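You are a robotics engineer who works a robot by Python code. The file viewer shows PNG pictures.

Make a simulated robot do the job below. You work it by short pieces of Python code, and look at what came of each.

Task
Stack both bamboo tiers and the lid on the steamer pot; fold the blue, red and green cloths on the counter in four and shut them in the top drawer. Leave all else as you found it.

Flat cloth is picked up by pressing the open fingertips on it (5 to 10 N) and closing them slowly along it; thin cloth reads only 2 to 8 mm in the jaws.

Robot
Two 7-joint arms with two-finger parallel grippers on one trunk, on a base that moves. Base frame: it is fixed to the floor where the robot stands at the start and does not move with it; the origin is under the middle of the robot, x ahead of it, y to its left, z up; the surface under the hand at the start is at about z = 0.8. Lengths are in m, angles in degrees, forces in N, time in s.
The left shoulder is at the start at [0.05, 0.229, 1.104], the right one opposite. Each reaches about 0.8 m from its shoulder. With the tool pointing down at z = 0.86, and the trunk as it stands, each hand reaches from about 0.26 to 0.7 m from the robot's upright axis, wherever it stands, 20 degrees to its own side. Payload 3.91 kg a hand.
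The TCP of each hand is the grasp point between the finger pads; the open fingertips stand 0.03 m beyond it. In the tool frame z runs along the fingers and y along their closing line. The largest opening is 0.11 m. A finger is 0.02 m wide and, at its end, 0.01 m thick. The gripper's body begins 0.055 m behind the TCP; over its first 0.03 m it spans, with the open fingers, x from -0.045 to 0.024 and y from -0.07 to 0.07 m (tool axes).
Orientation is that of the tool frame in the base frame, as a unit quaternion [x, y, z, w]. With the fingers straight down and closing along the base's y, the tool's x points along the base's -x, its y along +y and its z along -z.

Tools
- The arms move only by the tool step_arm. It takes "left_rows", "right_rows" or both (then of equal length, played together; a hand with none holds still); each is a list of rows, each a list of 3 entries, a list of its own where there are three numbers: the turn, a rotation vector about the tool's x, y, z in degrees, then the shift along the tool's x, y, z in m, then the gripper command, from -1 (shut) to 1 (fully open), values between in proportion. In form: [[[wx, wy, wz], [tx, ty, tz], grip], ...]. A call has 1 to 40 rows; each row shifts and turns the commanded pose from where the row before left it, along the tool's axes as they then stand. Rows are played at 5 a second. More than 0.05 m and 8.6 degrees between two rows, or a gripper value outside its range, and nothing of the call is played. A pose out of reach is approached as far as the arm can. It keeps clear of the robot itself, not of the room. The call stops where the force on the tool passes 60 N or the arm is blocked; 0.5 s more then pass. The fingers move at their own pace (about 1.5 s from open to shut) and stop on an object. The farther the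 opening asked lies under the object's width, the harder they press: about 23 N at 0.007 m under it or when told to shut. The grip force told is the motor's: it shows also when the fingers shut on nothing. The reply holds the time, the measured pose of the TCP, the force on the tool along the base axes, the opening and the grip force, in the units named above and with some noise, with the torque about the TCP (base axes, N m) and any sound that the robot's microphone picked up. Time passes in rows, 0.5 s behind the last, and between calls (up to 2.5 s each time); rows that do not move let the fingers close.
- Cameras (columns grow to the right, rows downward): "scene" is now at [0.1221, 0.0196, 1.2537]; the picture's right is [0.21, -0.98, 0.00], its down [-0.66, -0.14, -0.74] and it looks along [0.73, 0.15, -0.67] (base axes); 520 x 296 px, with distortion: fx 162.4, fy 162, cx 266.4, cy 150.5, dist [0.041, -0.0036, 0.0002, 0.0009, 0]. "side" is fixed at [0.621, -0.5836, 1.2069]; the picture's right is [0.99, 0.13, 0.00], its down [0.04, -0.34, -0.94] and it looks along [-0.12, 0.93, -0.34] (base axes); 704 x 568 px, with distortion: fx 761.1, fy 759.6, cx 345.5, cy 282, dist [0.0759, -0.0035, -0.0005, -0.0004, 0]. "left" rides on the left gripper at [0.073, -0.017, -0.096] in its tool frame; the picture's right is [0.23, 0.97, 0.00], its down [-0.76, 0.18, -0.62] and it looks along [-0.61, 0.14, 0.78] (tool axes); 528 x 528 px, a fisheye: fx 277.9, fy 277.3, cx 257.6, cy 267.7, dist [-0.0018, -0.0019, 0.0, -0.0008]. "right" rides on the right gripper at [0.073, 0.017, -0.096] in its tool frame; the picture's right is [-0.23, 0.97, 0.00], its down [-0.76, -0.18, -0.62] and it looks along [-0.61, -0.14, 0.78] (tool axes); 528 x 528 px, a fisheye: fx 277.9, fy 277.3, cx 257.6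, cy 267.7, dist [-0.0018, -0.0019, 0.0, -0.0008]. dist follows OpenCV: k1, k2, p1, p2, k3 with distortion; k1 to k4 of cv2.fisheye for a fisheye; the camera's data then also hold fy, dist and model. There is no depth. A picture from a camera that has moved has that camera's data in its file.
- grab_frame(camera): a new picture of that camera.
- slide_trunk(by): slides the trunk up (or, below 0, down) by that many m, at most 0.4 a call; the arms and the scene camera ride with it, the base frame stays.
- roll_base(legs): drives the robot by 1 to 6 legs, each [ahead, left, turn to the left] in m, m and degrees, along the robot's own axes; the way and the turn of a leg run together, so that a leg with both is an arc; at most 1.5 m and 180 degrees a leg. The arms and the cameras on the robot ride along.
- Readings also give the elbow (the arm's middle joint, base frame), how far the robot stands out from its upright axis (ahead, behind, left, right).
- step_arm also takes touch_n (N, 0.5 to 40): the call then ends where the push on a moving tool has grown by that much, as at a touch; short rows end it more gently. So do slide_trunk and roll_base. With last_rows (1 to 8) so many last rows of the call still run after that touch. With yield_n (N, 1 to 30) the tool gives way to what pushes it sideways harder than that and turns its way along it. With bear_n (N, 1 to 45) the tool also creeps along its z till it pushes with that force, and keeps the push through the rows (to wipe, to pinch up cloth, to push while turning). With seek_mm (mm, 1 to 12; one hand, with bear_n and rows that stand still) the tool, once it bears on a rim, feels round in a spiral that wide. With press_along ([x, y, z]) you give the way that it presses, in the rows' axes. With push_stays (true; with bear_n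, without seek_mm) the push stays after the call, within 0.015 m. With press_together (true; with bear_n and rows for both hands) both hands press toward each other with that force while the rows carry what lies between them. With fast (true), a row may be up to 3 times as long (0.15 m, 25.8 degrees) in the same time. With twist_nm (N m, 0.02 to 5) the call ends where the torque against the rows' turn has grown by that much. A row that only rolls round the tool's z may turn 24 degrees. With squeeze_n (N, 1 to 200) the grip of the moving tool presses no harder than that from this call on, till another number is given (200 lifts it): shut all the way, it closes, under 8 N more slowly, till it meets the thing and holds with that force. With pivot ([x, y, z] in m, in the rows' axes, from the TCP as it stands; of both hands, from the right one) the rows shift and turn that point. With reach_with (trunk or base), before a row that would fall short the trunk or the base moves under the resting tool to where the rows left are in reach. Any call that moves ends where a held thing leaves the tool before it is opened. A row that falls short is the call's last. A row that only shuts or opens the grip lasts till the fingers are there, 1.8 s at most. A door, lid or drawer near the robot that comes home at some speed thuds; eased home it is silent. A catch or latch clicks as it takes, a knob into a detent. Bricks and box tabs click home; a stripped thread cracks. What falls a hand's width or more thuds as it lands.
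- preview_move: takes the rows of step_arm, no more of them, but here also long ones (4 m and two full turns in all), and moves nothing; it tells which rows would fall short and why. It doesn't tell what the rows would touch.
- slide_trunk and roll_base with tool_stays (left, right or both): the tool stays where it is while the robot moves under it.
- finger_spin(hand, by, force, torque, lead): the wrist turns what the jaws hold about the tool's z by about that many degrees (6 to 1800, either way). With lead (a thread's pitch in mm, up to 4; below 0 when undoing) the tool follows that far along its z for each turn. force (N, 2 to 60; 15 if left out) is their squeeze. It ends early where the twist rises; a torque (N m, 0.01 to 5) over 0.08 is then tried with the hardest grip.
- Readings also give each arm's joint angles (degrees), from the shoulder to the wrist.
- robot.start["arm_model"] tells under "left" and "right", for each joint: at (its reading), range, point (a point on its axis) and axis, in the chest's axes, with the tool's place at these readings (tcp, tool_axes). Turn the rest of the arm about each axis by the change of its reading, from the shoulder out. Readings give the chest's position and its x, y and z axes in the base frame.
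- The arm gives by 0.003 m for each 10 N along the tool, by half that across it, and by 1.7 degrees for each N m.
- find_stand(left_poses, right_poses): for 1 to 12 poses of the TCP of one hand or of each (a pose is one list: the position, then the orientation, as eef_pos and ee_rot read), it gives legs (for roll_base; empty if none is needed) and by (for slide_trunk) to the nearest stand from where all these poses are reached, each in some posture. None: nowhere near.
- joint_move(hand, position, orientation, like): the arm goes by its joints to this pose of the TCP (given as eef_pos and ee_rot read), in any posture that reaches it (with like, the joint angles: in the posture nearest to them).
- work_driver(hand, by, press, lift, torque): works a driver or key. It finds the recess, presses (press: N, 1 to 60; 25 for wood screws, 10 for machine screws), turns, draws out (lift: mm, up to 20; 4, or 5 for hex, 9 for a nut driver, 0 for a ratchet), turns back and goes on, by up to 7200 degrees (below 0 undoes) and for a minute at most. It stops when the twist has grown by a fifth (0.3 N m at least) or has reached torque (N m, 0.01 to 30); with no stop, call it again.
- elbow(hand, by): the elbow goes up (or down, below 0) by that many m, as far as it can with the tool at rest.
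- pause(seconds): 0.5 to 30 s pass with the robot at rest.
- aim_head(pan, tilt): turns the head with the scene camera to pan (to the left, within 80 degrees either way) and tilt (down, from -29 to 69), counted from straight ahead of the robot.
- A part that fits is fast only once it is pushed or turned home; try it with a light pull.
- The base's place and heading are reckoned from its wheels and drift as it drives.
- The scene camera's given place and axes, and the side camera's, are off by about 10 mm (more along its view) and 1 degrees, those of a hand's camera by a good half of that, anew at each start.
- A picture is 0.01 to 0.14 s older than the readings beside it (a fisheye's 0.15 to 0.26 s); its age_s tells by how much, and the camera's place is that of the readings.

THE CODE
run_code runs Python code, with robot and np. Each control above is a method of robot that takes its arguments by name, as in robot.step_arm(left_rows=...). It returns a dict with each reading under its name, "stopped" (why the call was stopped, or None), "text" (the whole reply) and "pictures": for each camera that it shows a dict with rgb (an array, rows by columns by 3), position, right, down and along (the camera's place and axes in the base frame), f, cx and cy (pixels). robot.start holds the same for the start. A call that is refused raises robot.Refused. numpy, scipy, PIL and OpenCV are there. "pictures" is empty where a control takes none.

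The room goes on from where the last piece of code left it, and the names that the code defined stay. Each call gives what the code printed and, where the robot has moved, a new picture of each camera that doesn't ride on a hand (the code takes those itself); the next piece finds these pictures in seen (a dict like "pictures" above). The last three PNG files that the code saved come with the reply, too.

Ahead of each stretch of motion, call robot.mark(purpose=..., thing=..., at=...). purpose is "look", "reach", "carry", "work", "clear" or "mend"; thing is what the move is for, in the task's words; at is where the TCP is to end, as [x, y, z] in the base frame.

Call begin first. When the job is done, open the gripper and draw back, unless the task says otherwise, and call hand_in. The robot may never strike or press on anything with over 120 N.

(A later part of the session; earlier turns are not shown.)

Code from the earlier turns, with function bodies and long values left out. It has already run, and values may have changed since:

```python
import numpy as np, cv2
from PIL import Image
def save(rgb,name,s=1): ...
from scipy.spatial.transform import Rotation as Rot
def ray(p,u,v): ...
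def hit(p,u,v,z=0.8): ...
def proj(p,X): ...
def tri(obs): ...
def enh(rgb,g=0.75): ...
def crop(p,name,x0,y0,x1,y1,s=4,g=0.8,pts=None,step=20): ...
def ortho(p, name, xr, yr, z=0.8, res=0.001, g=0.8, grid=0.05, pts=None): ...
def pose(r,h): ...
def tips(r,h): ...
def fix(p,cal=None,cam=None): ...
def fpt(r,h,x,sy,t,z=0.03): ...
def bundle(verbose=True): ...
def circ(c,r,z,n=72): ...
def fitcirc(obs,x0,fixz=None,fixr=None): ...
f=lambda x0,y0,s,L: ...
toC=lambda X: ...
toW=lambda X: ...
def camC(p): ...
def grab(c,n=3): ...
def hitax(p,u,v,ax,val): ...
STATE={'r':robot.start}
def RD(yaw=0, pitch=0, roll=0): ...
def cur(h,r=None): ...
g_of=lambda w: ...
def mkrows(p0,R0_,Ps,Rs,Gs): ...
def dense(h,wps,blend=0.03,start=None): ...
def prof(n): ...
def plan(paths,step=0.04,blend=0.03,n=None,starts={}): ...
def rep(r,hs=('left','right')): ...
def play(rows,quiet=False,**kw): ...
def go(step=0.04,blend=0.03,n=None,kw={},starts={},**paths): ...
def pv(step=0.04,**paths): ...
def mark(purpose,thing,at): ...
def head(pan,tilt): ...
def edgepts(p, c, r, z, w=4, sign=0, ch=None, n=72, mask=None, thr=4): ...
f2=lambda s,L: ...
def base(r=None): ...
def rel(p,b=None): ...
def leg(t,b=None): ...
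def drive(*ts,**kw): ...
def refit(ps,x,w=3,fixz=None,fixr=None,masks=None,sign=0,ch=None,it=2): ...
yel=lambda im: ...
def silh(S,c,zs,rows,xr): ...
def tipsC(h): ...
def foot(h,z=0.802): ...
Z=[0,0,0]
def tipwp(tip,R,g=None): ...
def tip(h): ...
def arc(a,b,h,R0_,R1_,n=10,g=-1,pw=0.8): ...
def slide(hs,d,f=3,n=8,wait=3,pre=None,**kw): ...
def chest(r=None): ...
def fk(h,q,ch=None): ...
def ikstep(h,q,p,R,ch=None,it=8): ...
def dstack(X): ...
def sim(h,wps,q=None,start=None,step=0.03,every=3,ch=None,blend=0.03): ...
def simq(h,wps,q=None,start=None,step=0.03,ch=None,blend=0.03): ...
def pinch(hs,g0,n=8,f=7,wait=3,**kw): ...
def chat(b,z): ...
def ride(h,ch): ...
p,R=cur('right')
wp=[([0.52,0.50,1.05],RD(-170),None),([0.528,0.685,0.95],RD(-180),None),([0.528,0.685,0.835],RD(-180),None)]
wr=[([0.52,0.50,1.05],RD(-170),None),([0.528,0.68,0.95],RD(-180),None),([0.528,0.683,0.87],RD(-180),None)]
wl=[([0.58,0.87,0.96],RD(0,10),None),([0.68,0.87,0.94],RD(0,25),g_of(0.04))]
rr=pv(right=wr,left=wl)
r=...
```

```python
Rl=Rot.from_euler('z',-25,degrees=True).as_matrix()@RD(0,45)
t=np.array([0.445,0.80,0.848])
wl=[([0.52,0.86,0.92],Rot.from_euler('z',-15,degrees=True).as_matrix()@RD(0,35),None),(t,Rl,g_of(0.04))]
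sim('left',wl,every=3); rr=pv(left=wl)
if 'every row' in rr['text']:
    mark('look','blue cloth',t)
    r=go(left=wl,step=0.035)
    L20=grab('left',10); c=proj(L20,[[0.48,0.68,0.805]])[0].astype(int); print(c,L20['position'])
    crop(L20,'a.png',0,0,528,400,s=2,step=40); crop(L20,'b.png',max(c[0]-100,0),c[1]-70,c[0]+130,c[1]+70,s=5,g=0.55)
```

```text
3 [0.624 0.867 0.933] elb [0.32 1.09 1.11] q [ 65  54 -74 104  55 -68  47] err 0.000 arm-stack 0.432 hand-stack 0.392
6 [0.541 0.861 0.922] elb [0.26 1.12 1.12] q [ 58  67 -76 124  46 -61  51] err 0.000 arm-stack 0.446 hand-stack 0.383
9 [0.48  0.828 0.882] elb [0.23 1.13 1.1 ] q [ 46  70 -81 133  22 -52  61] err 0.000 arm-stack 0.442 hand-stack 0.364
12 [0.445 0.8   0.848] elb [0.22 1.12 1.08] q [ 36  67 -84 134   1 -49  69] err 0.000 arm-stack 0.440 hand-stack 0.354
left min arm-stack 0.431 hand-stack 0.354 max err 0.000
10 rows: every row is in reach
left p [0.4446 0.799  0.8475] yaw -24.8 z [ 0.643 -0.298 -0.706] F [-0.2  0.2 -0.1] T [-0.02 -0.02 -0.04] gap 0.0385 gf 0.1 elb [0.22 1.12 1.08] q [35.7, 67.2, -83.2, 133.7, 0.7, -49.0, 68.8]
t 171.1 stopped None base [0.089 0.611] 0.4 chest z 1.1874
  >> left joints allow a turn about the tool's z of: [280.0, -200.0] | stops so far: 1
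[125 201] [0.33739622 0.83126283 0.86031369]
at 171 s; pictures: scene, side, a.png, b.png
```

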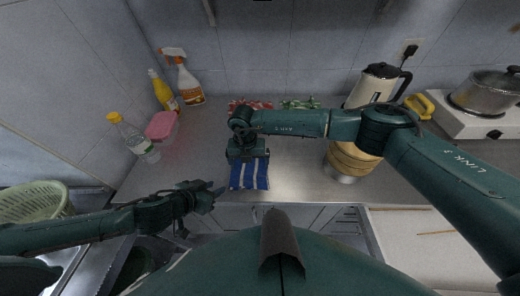

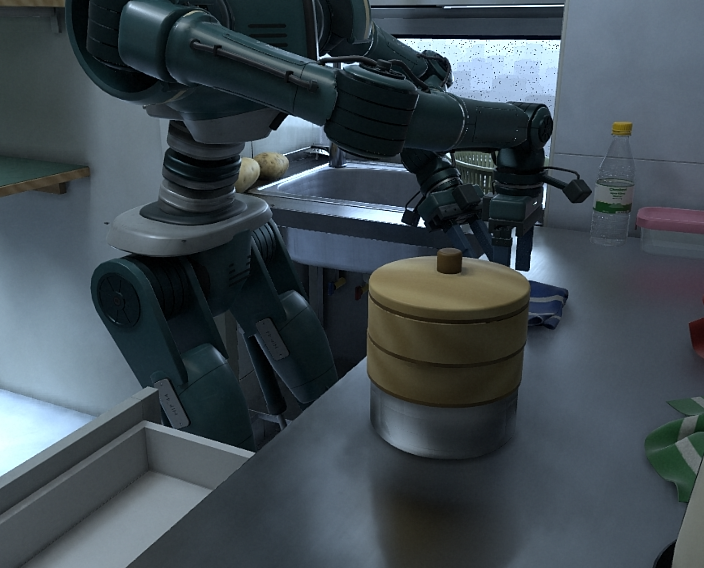

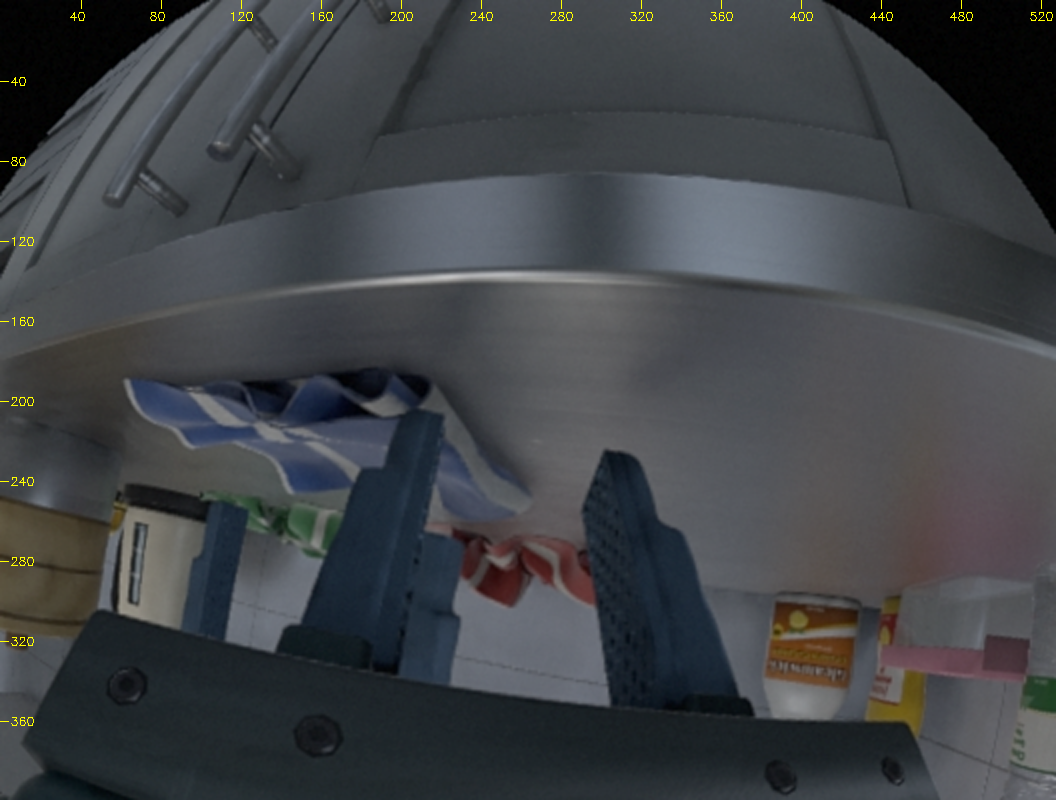

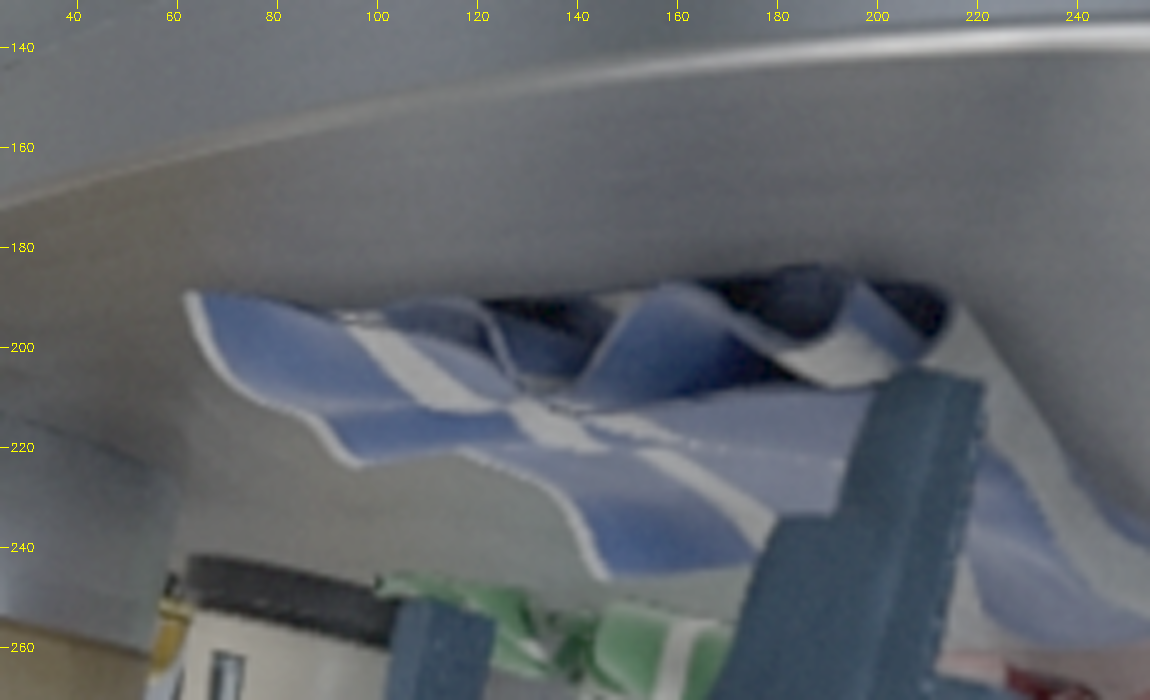

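```python
im=enh(L20['rgb'],0.5)[172:232,52:228]; im=cv2.resize(im,None,fx=8,fy=8,interpolation=cv2.INTER_CUBIC)[::-1,::-1]; Image.fromarray(np.ascontiguousarray(im)).save('a.png')
for uv in[(214,189),(150,189),(122,190),(97,193),(63,189)]: print(uv,np.round(hit(L20,*uv,0.8015),3))
```

```text
(214, 189) [0.468 0.759 0.802]
(150, 189) [0.467 0.713 0.802]
(122, 190) [0.466 0.687 0.802]
(97, 193) [0.469 0.656 0.802]
(63, 189) [0.456 0.624 0.802]
at 171 s; pictures: a.png
```

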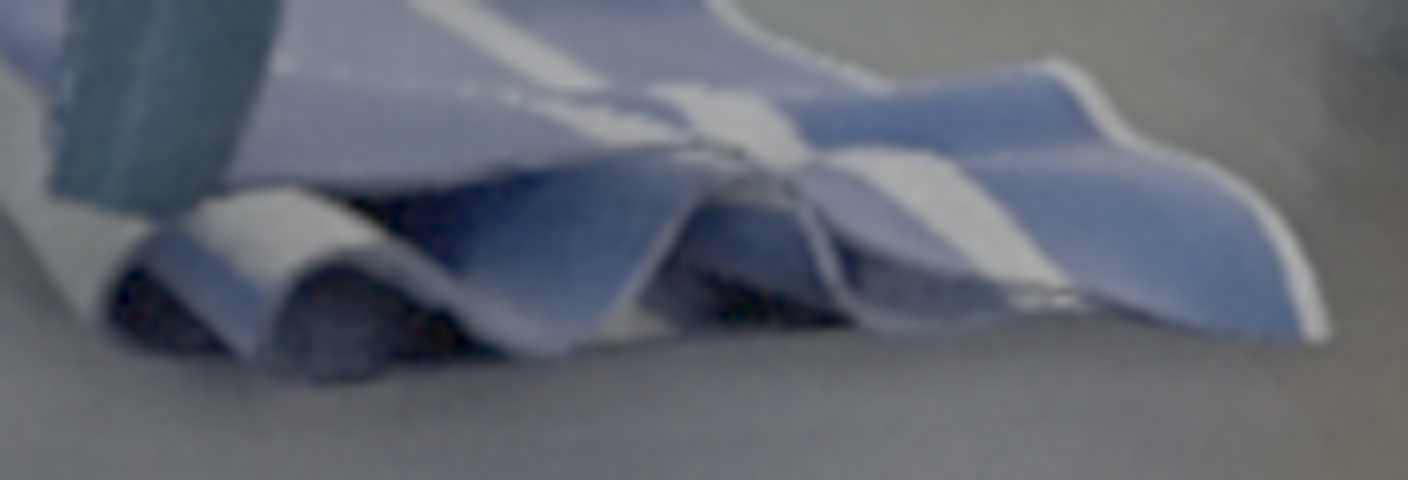

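```python
mark('reach','blue cloth',[0.528,0.692,0.836])
r=go(right=[([0.528,0.692,0.842],RD(-180),g_of(0.10))],step=0.012)
mark('work','blue cloth',[0.528,0.692,0.836])
r=pinch(['right'],0.10,n=6,wait=4)
p,R=cur('right')
mark('carry','blue cloth',p+[0,0,0.05])
r=go(right=[(p+[0,0,0.05],RD(-180),-1)],step=0.018)
L21=grab('left',8); R23=grab('right',3)
def upr(p,name,x0,y0,x1,y1,s,g=0.55):
    im=enh(p['rgb'],g)[y0:y1,x0:x1]; Image.fromarray(np.ascontiguousarray(cv2.resize(im,None,fx=s,fy=s,interpolation=cv2.INTER_CUBIC)[::-1,::-1])).save(name)
upr(L21,'a.png',40,150,280,340,5); crop(R23,'b.png',0,0,528,400,s=2,step=40)
```

```text
right p [0.5275 0.6916 0.8418] yaw -179.9 z [ 0.004 -0.001 -1.   ] F [0.6 0.  0.2] T [-0.02  0.08  0.02] gap 0.1017 gf 0.0 elb [0.43 0.41 1.09] q [72.2, -1.1, -95.7, 71.7, -105.7, 79.7, 75.2]
t 172.2 stopped None base [0.089 0.611] 0.4 chest z 1.1874
  >> right joints allow a turn about the tool's z of: [100.0, -240.0] | stops so far: 1
right p [0.5283 0.693  0.8358] yaw -179.9 z [ 0.003  0.007 -1.   ] F [0.5 0.6 6.6] T [-0.04  0.07  0.01] gap 0.0085 gf 21.7 elb [0.43 0.41 1.09] q [71.5, -1.3, -95.8, 70.8, -105.9, 78.7, 74.6]
t 177.0 stopped None base [0.089 0.611] 0.4 chest z 1.1874
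  >> right joints allow a turn about the tool's z of: [100.0, -240.0] | stops so far: 1
right p [0.5279 0.6914 0.882 ] yaw 179.6 z [ 0.002 -0.002 -1.   ] F [ 0.4 -0.1 -0.1] T [-0.03  0.04  0.01] gap 0.0081 gf 20.9 elb [0.44 0.41 1.11] q [75.8, -0.1, -93.2, 75.1, -103.1, 83.6, 76.9]
t 178.2 stopped None base [0.089 0.611] 0.4 chest z 1.1874
  >> right joints allow a turn about the tool's z of: [100.0, -250.0] | stops so far: 1
at 178 s; pictures: scene, side, a.png, b.png
```

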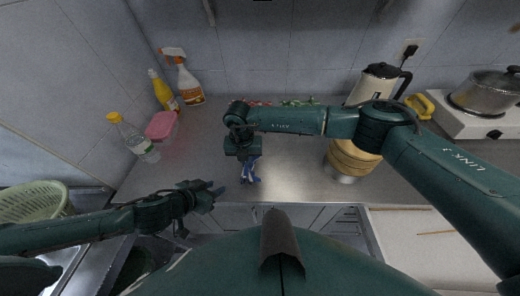

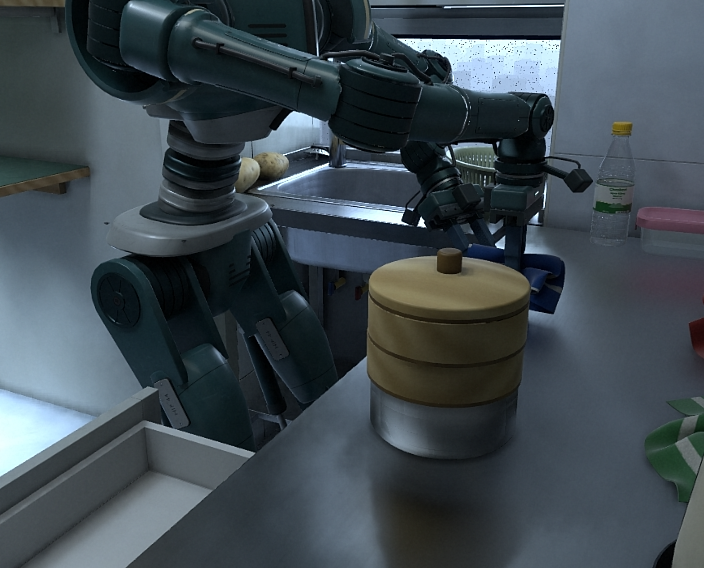

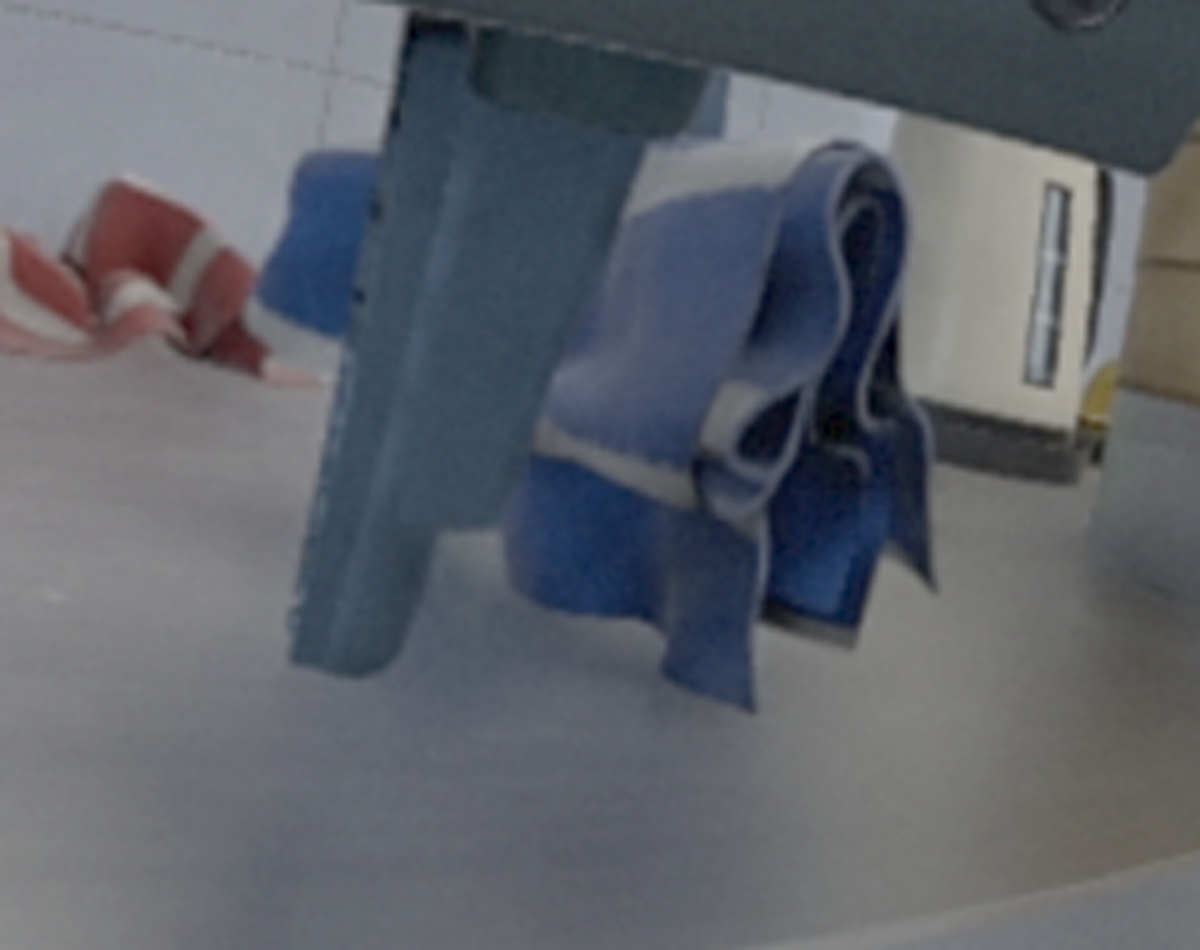

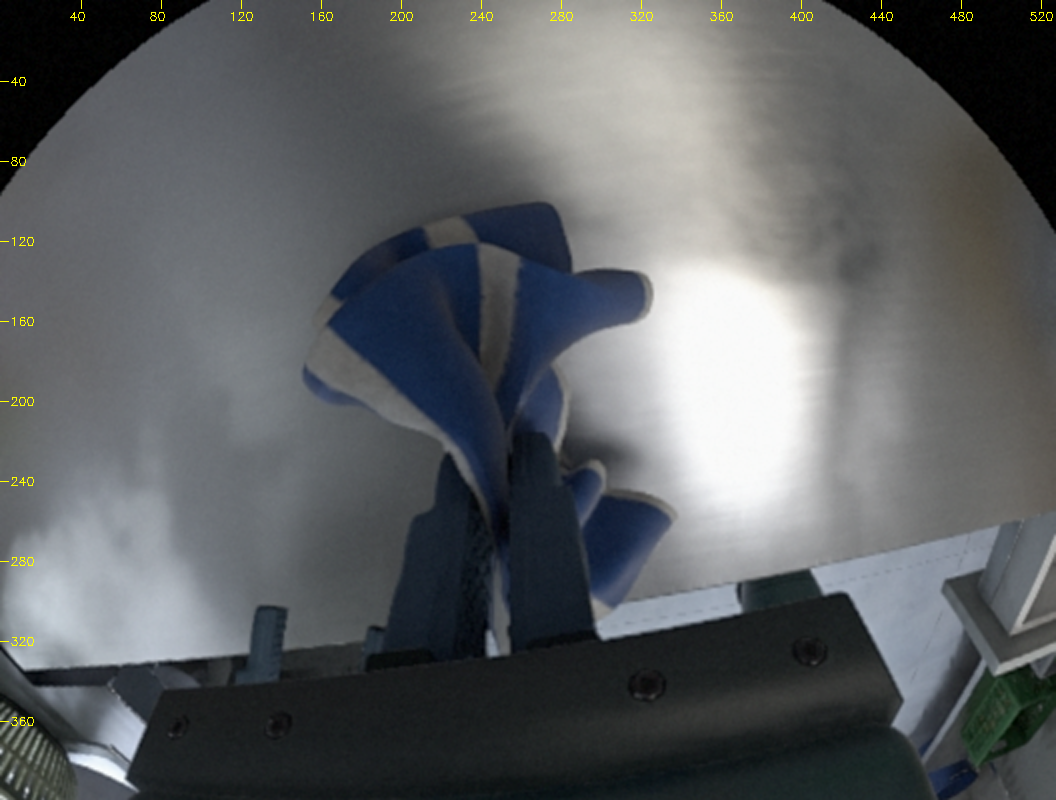

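```python
S28=grab('scene',20); L21=grab('left',20); D15=grab('side',4)
crop(S28,'a.png',222,140,282,200,s=16,step=10,g=0.6); upr(L21,'b.png',85,185,190,320,8,g=0.5); crop(D15,'c.png',450,220,590,330,s=7,g=0.6)
def unup(X,Y,x1=280,y1=340,s=5): return (x1-X/s-.5,y1-Y/s-.5)
for nm,xy in(('low corner',(755,712)),('white corner',(855,645)),('right corner',(935,590)),('ridge',(860,140))):
    u,v=unup(*xy); print(nm,[np.round(hitax(L21,u,v,0,uu),3).tolist() for uu in(0.455,0.47,0.49,0.51)])
```

```text
low corner [[0.455, 0.708, 0.813], [0.47, 0.692, 0.806], [0.49, 0.671, 0.798], [0.51, 0.65, 0.79]]
white corner [[0.455, 0.693, 0.821], [0.47, 0.675, 0.816], [0.49, 0.651, 0.809], [0.51, 0.628, 0.803]]
right corner [[0.455, 0.679, 0.829], [0.47, 0.659, 0.825], [0.49, 0.634, 0.819], [0.51, 0.608, 0.814]]
ridge [[0.455, 0.711, 0.882], [0.47, 0.696, 0.885], [0.49, 0.676, 0.888], [0.51, 0.655, 0.892]]
at 178 s; pictures: a.png, b.png, c.png
```

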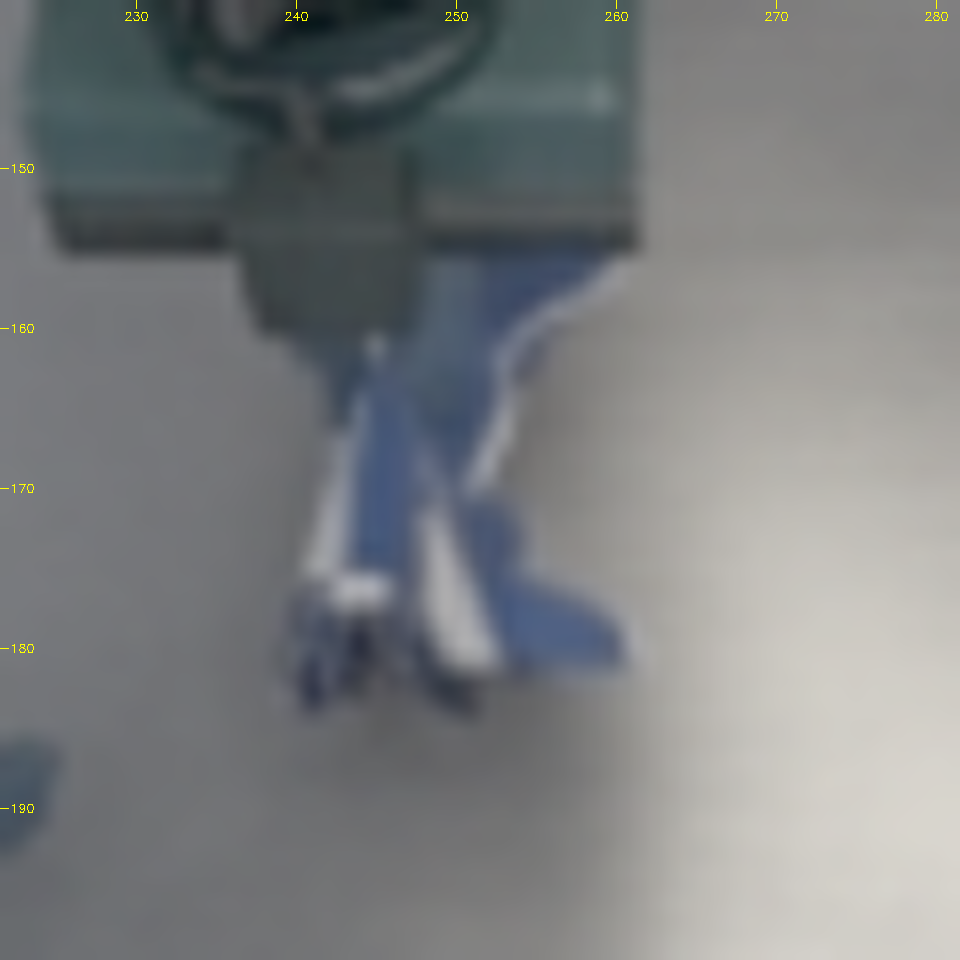

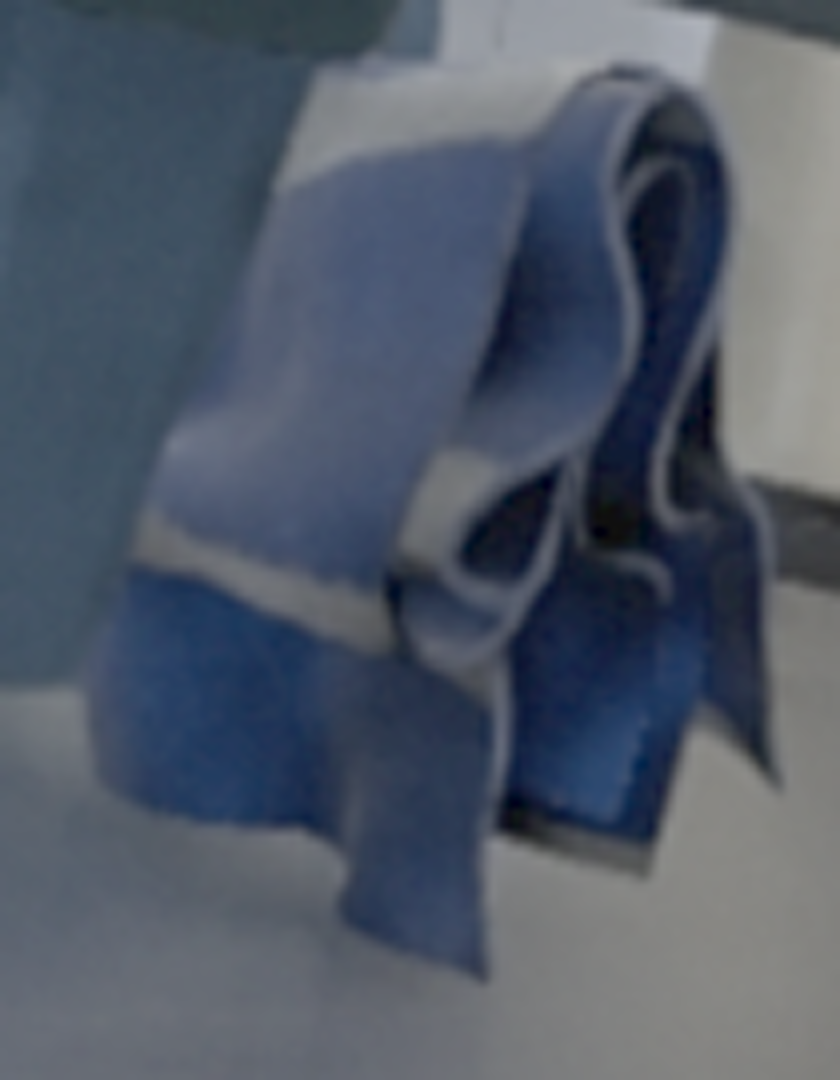

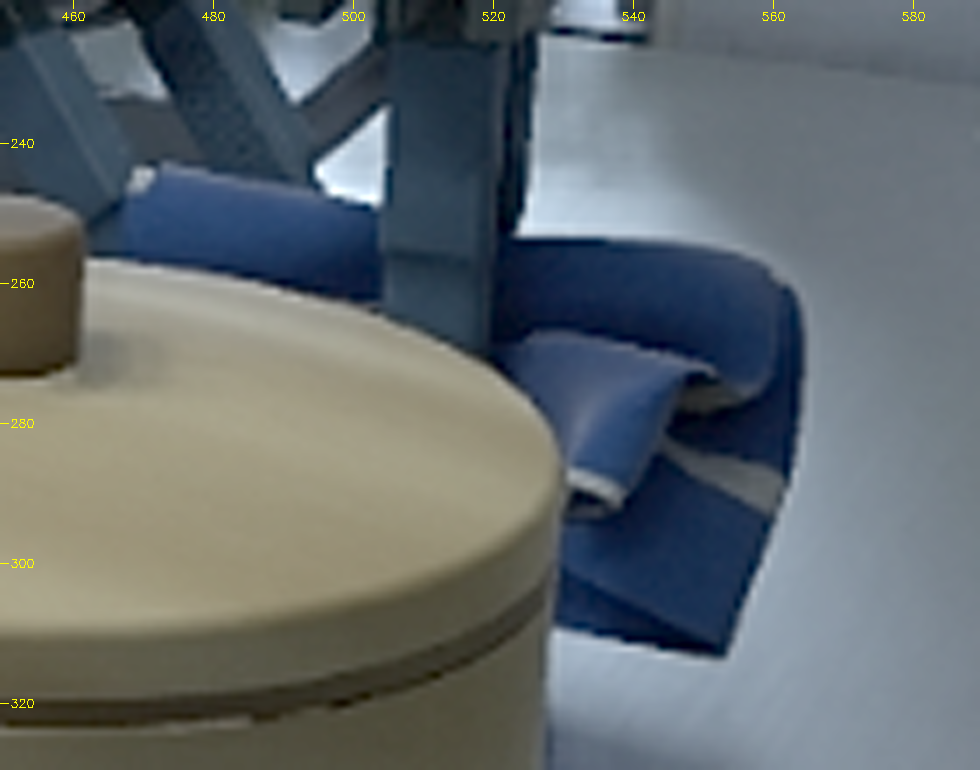

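```python
p,R=cur('right')
wr=[([0.52,0.64,1.02],RD(-180),-1),([0.47,0.40,1.11],RD(-180),-1),([0.38,0.15,1.04],RD(-180),-1),([0.29,0.05,0.90],RD(-180),-1),([0.283,0.03,0.80],RD(-180),-1)]
wl=[([0.49,0.87,0.89],RD(-10,38),None),([0.66,0.86,0.92],RD(0,30),None),tipwp([0.775,0.782,0.85],RD(0,30),g_of(0.026))]
sim('right',wr,every=5); sim('left',wl,every=0); rr=pv(right=wr,left=wl,step=0.034)
if 'every row' in rr['text']:
    mark('carry','blue cloth',[0.283,0.03,0.80])
    r=go(right=wr,left=wl,step=0.034,blend=0.04)
    head(-45,58)
    R24=grab('right',4); S29=grab('scene',6); D16=grab('side')
    crop(R24,'a.png',0,0,528,400,s=2,step=40); crop(S29,'b.png',180,60,420,260,s=5,step=20)
```

```text
5 [0.522 0.65  0.993] elb [0.45 0.36 1.16] q [ 86   9 -85  89 -95  94  80] err 0.000 arm-stack 0.130 hand-stack 0.191
10 [0.497 0.53  1.061] elb [0.42 0.25 1.19] q [ 90  31 -79 108 -86 101  78] err 0.000 arm-stack 0.176 hand-stack 0.145
15 [0.467 0.394 1.106] elb [0.33 0.14 1.2 ] q [ 93  55 -72 119 -78 107  65] err 0.000 arm-stack 0.245 hand-stack 0.117
20 [0.419 0.259 1.07 ] elb [0.19 0.08 1.19] q [ 87  85 -72 125 -81 103  42] err 0.000 arm-stack 0.250 hand-stack 0.108
25 [0.366 0.135 1.019] elb [0.07 0.08 1.2 ] q [ 82 107 -79 120 -87  91  14] err 0.000 arm-stack 0.259 hand-stack 0.170
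30 [0.298 0.059 0.912] elb [0.02 0.1  1.21] q [ 76 116 -99 112 -92  68  -4] err 0.000 arm-stack 0.272 hand-stack 0.218
35 [0.283 0.03  0.8  ] elb [0.07 0.08 1.2 ] q [  75  106 -119   98  -92   47   -9] err 0.000 arm-stack 0.273 hand-stack 0.245
right min arm-stack 0.092 hand-stack 0.101 max err 0.000
left min arm-stack 0.339 hand-stack 0.326 max err 0.000
31 rows: every row is in reach
right p [0.2839 0.0295 0.8031] yaw -179.7 z [-0.004 -0.003 -1.   ] F [ 0.5  0.2 -0.1] T [-0.05  0.07  0.01] gap 0.0081 gf 20.5 elb [0.07 0.08 1.19] q [77.9, 106.8, -119.8, 97.8, -92.5, 48.8, -9.1]
left p [0.7605 0.7829 0.8758] yaw -0.0 z [ 0.502  0.    -0.865] F [ 0.   0.2 -0.2] T [-0.03 -0.   -0.05] gap 0.0263 gf 0.0 elb [0.41 0.94 1.07] q [66.0, 21.3, -72.4, 59.0, 47.5, -61.5, 40.8]
t 185.0 stopped None base [0.089 0.611] 0.4 chest z 1.1865
  >> left joints allow a turn about the tool's z of: [220.0, -180.0] | right joints allow a turn about the tool's z of: [180.0, -160.0] | stops so far: 1
at 186 s; pictures: scene, side, a.png, b.png
```

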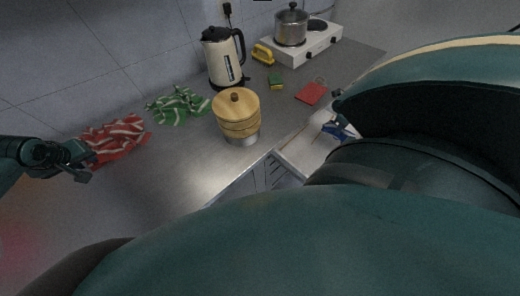

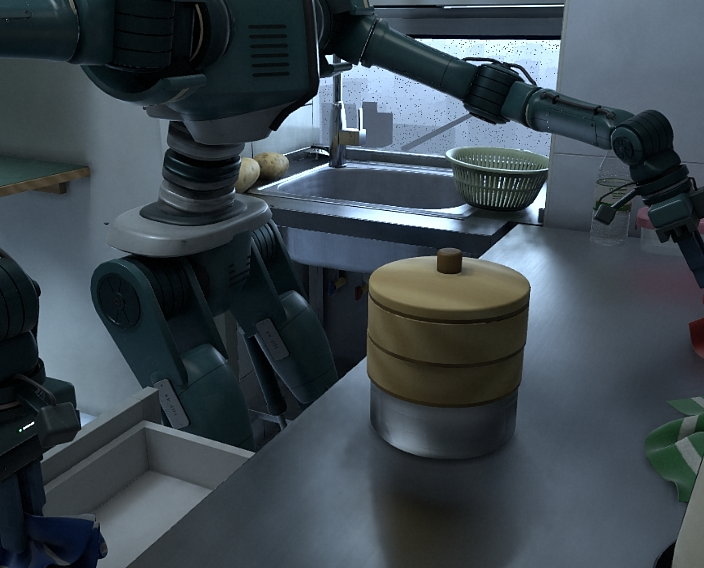

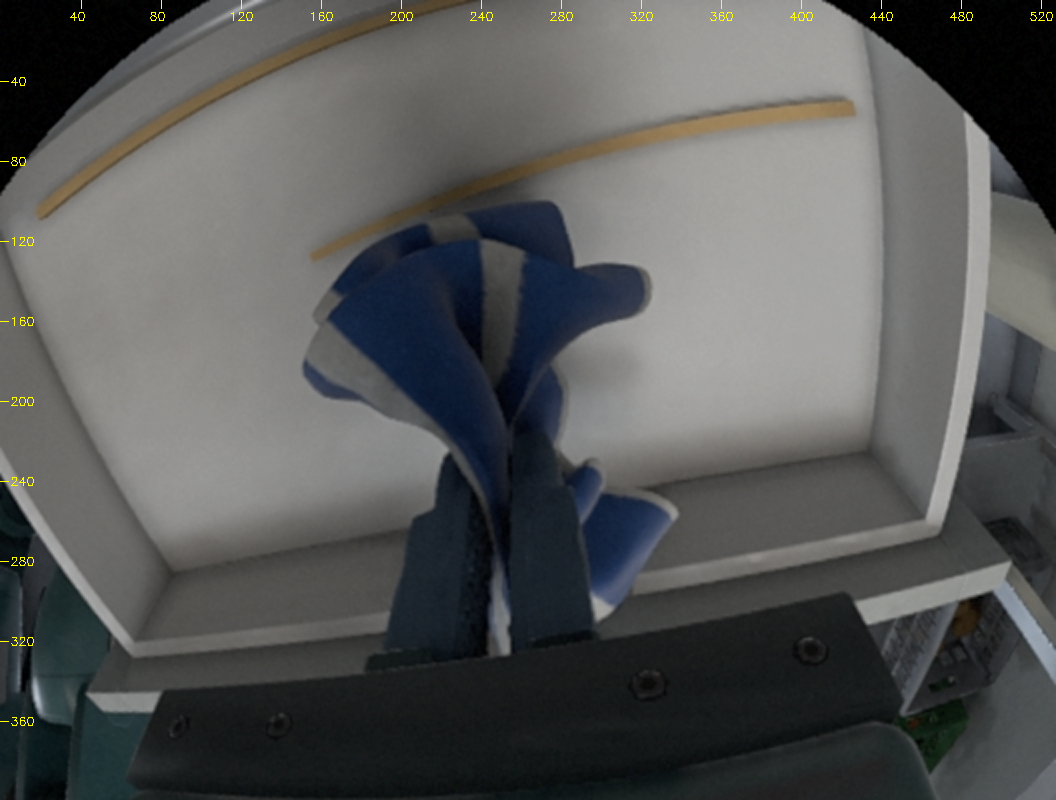

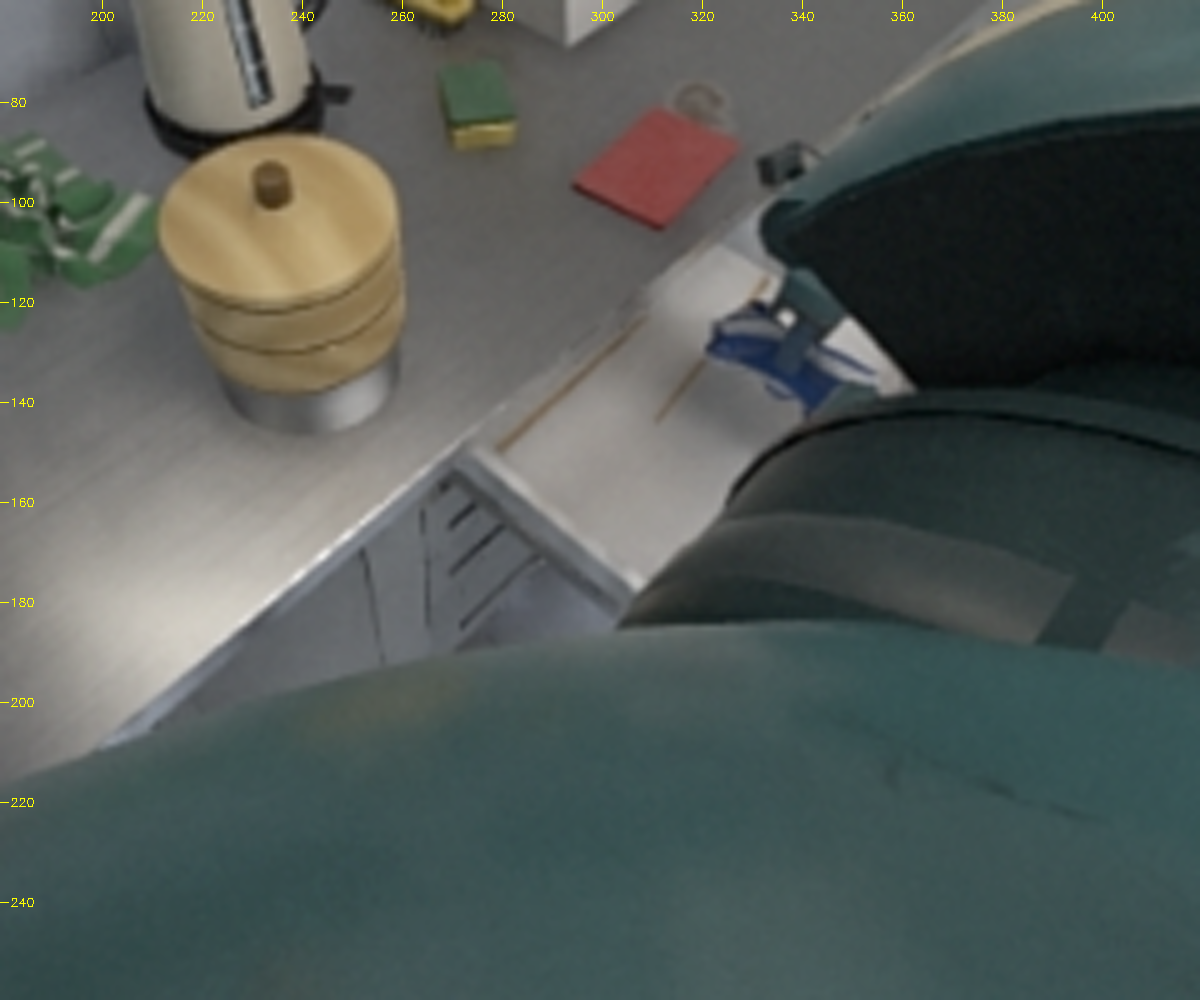

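```python
for nm,uv,z in(('floor FL',(86.5,285.5),0.674),('floor FR',(434.5,225),0.674),('top FL',(68,319.5),0.734),('top FR',(462.5,258),0.734),('stick tip',(156,128),0.677),('stick end',(426,53),0.677),('stick2',(20,106),0.677),('panel',(44,346),0.765),('panel R',(505,281),0.765)): print(nm,np.round(hit(R24,*uv,z),3))
wr=[([0.283,0.035,0.755],RD(-180),-1),([0.283,0.08,0.738],RD(-180),-1),([0.283,0.19,0.713],RD(-180),-1)]
sim('right',wr,every=1,step=0.02,blend=0.01); pv(right=wr,step=0.02);
```

```text
floor FL [0.204 0.269 0.674]
floor FR [ 0.198 -0.154  0.674]
top FL [0.205 0.266 0.734]
top FR [ 0.199 -0.153  0.734]
stick tip [0.348 0.097 0.677]
stick end [ 0.377 -0.137  0.677]
stick2 [0.432 0.227 0.677]
panel [0.196 0.302 0.765]
panel R [ 0.186 -0.195  0.765]
1 [0.284 0.03  0.797] elb [0.07 0.08 1.19] q [  78  106 -121   97  -92   48   -9] err 0.000 arm-stack 0.271 hand-stack 0.244
2 [0.284 0.032 0.784] elb [0.08 0.08 1.19] q [  78  104 -123   96  -92   45   -8] err 0.000 arm-stack 0.270 hand-stack 0.243
3 [0.283 0.034 0.765] elb [0.09 0.08 1.18] q [  77  101 -127   94  -91   40   -7] err 0.000 arm-stack 0.269 hand-stack 0.242
4 [0.283 0.043 0.752] elb [0.11 0.08 1.18] q [  76   99 -129   94  -92   37   -5] err 0.000 arm-stack 0.262 hand-stack 0.234
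5 [0.283 0.061 0.745] elb [0.11 0.08 1.18] q [  75   98 -130   97  -96   35    1] err 0.000 arm-stack 0.250 hand-stack 0.220
6 [0.283 0.079 0.739] elb [0.12 0.08 1.18] q [  75   97 -131   99 -100   34    8] err 0.000 arm-stack 0.237 hand-stack 0.206
7 [0.283 0.097 0.734] elb [0.12 0.08 1.18] q [  74   95 -132  102 -106   33   14] err 0.000 arm-stack 0.225 hand-stack 0.191
8 [0.283 0.116 0.73 ] elb [0.13 0.08 1.18] q [  74   94 -133  104 -111   33   21] err 0.000 arm-stack 0.213 hand-stack 0.178
9 [0.283 0.134 0.726] elb [0.14 0.08 1.17] q [  73   92 -134  107 -116   33   29] err 0.000 arm-stack 0.202 hand-stack 0.164
10 [0.283 0.153 0.721] elb [0.15 0.08 1.17] q [  73   90 -135  109 -121   33   36] err 0.000 arm-stack 0.191 hand-stack 0.152
11 [0.283 0.171 0.717] elb [0.16 0.08 1.16] q [  72   88 -136  111 -127   33   43] err 0.000 arm-stack 0.181 hand-stack 0.140
12 [0.283 0.184 0.714] elb [0.17 0.08 1.16] q [  71   86 -136  112 -130   34   48] err 0.000 arm-stack 0.175 hand-stack 0.133
13 [0.283 0.19  0.713] elb [0.17 0.08 1.16] q [  71   85 -136  112 -131   34   51] err 0.000 arm-stack 0.172 hand-stack 0.130
right min arm-stack 0.172 hand-stack 0.130 max err 0.000
13 rows: every row is in reach
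at 186 s; pictures: scene, side
```

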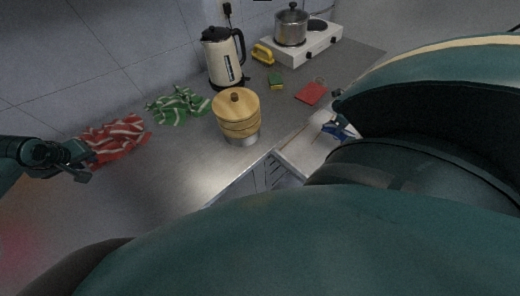

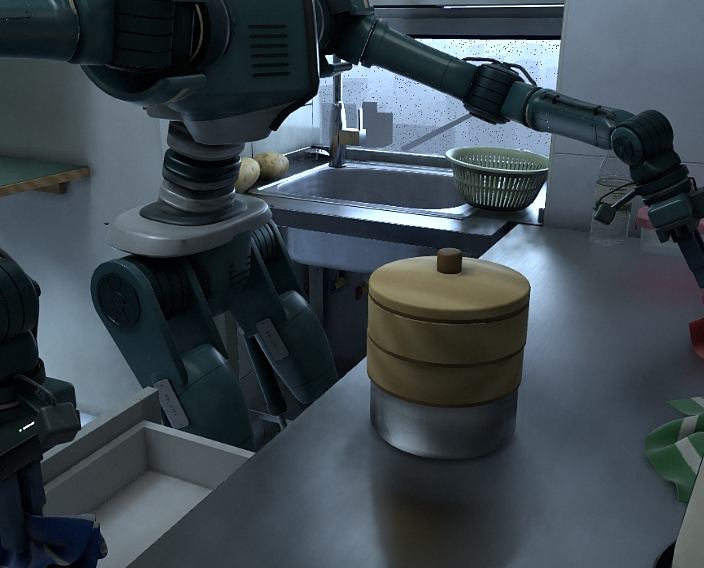

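```python
import inspect
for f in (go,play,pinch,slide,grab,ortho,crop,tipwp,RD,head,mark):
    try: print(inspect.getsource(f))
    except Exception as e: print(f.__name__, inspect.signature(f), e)
p=grab('right',2); save(p['rgb'] if isinstance(p,dict) else p,'r0.png') if False else None
print(type(p), p.keys() if isinstance(p,dict) else None)
print(cur('right'), cur('left'))
```

```text
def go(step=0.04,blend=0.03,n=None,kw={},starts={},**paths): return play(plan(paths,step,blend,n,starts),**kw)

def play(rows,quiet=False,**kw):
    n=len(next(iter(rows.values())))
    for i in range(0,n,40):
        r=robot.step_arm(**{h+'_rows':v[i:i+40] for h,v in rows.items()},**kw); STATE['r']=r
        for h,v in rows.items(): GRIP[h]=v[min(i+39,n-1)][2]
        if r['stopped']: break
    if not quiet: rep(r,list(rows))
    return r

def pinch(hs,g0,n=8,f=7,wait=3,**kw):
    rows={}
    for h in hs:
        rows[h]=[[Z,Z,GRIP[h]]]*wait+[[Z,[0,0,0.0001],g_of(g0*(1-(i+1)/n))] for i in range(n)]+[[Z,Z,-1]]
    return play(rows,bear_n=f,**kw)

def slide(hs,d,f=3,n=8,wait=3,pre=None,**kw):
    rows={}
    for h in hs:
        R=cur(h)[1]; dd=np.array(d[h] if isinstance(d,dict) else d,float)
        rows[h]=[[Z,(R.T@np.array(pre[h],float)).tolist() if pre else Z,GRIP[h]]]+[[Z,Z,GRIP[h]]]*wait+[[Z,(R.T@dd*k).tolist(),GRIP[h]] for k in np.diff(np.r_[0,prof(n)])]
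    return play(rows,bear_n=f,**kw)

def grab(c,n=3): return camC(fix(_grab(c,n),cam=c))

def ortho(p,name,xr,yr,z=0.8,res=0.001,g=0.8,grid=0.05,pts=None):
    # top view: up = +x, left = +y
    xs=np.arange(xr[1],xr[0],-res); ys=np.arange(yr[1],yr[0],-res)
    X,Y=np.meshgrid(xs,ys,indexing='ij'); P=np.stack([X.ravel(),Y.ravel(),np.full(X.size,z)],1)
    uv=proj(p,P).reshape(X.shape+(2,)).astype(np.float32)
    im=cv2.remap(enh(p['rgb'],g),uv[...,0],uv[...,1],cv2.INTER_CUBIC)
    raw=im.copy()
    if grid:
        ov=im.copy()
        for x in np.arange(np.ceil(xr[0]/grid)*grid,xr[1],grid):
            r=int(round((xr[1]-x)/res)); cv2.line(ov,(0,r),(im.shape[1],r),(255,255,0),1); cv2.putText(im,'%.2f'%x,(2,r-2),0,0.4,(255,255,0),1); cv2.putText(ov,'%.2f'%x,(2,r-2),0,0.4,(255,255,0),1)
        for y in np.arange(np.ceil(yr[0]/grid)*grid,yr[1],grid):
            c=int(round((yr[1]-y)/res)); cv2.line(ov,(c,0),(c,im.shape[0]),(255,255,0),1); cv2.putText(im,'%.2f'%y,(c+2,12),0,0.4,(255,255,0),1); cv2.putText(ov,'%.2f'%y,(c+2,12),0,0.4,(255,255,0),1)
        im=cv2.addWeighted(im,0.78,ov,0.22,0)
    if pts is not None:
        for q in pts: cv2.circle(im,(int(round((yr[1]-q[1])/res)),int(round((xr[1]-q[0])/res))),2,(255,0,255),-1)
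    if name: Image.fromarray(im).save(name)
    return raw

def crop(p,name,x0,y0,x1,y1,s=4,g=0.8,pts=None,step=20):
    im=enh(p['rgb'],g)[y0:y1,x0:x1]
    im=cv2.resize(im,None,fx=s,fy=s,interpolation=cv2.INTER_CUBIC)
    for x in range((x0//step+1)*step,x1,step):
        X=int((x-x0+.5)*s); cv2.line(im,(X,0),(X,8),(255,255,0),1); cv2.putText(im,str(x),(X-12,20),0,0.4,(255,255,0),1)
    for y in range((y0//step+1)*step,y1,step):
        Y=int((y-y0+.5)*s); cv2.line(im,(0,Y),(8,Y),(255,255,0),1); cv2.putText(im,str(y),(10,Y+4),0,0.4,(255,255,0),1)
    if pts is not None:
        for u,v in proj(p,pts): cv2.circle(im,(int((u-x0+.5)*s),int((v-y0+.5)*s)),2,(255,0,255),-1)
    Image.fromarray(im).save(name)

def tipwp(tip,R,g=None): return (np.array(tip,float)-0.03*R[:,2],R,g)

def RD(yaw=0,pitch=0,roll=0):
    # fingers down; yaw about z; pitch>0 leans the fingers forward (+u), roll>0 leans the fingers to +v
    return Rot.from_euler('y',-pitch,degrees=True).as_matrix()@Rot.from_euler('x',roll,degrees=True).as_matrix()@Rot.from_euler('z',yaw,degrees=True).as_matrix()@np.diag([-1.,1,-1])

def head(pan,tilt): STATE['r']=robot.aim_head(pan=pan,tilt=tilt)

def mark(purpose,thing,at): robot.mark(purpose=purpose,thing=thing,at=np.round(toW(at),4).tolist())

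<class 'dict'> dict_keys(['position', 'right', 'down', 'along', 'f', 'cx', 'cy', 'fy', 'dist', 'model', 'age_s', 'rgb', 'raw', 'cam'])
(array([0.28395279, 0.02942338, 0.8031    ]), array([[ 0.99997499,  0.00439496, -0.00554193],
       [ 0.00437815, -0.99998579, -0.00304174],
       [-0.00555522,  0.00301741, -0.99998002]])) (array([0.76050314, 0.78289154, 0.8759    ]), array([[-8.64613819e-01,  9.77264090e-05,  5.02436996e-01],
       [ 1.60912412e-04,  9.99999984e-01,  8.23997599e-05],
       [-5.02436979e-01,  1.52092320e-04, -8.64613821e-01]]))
at 186 s; pictures: none, as the robot has not moved
```

```python
pr=grab('right',3); ps=grab('side',3)
crop(pr,'r0.png',0,0,528,528,s=2,step=40)
crop(ps,'s0.png',0,0,704,568,s=1.5,step=40)
wr=[([0.281,0.035,0.755],RD(-180),-1),([0.281,0.08,0.738],RD(-180),-1),([0.281,0.19,0.713],RD(-180),-1)]
print(pv(right=wr,step=0.02))
```

```text
13 rows: every row is in reach
{'stopped': None, 'text': 'every row is in reach', 'every row is in reach': '', 'pictures': {}}
at 186 s; pictures: scene, side, r0.png, s0.png
```

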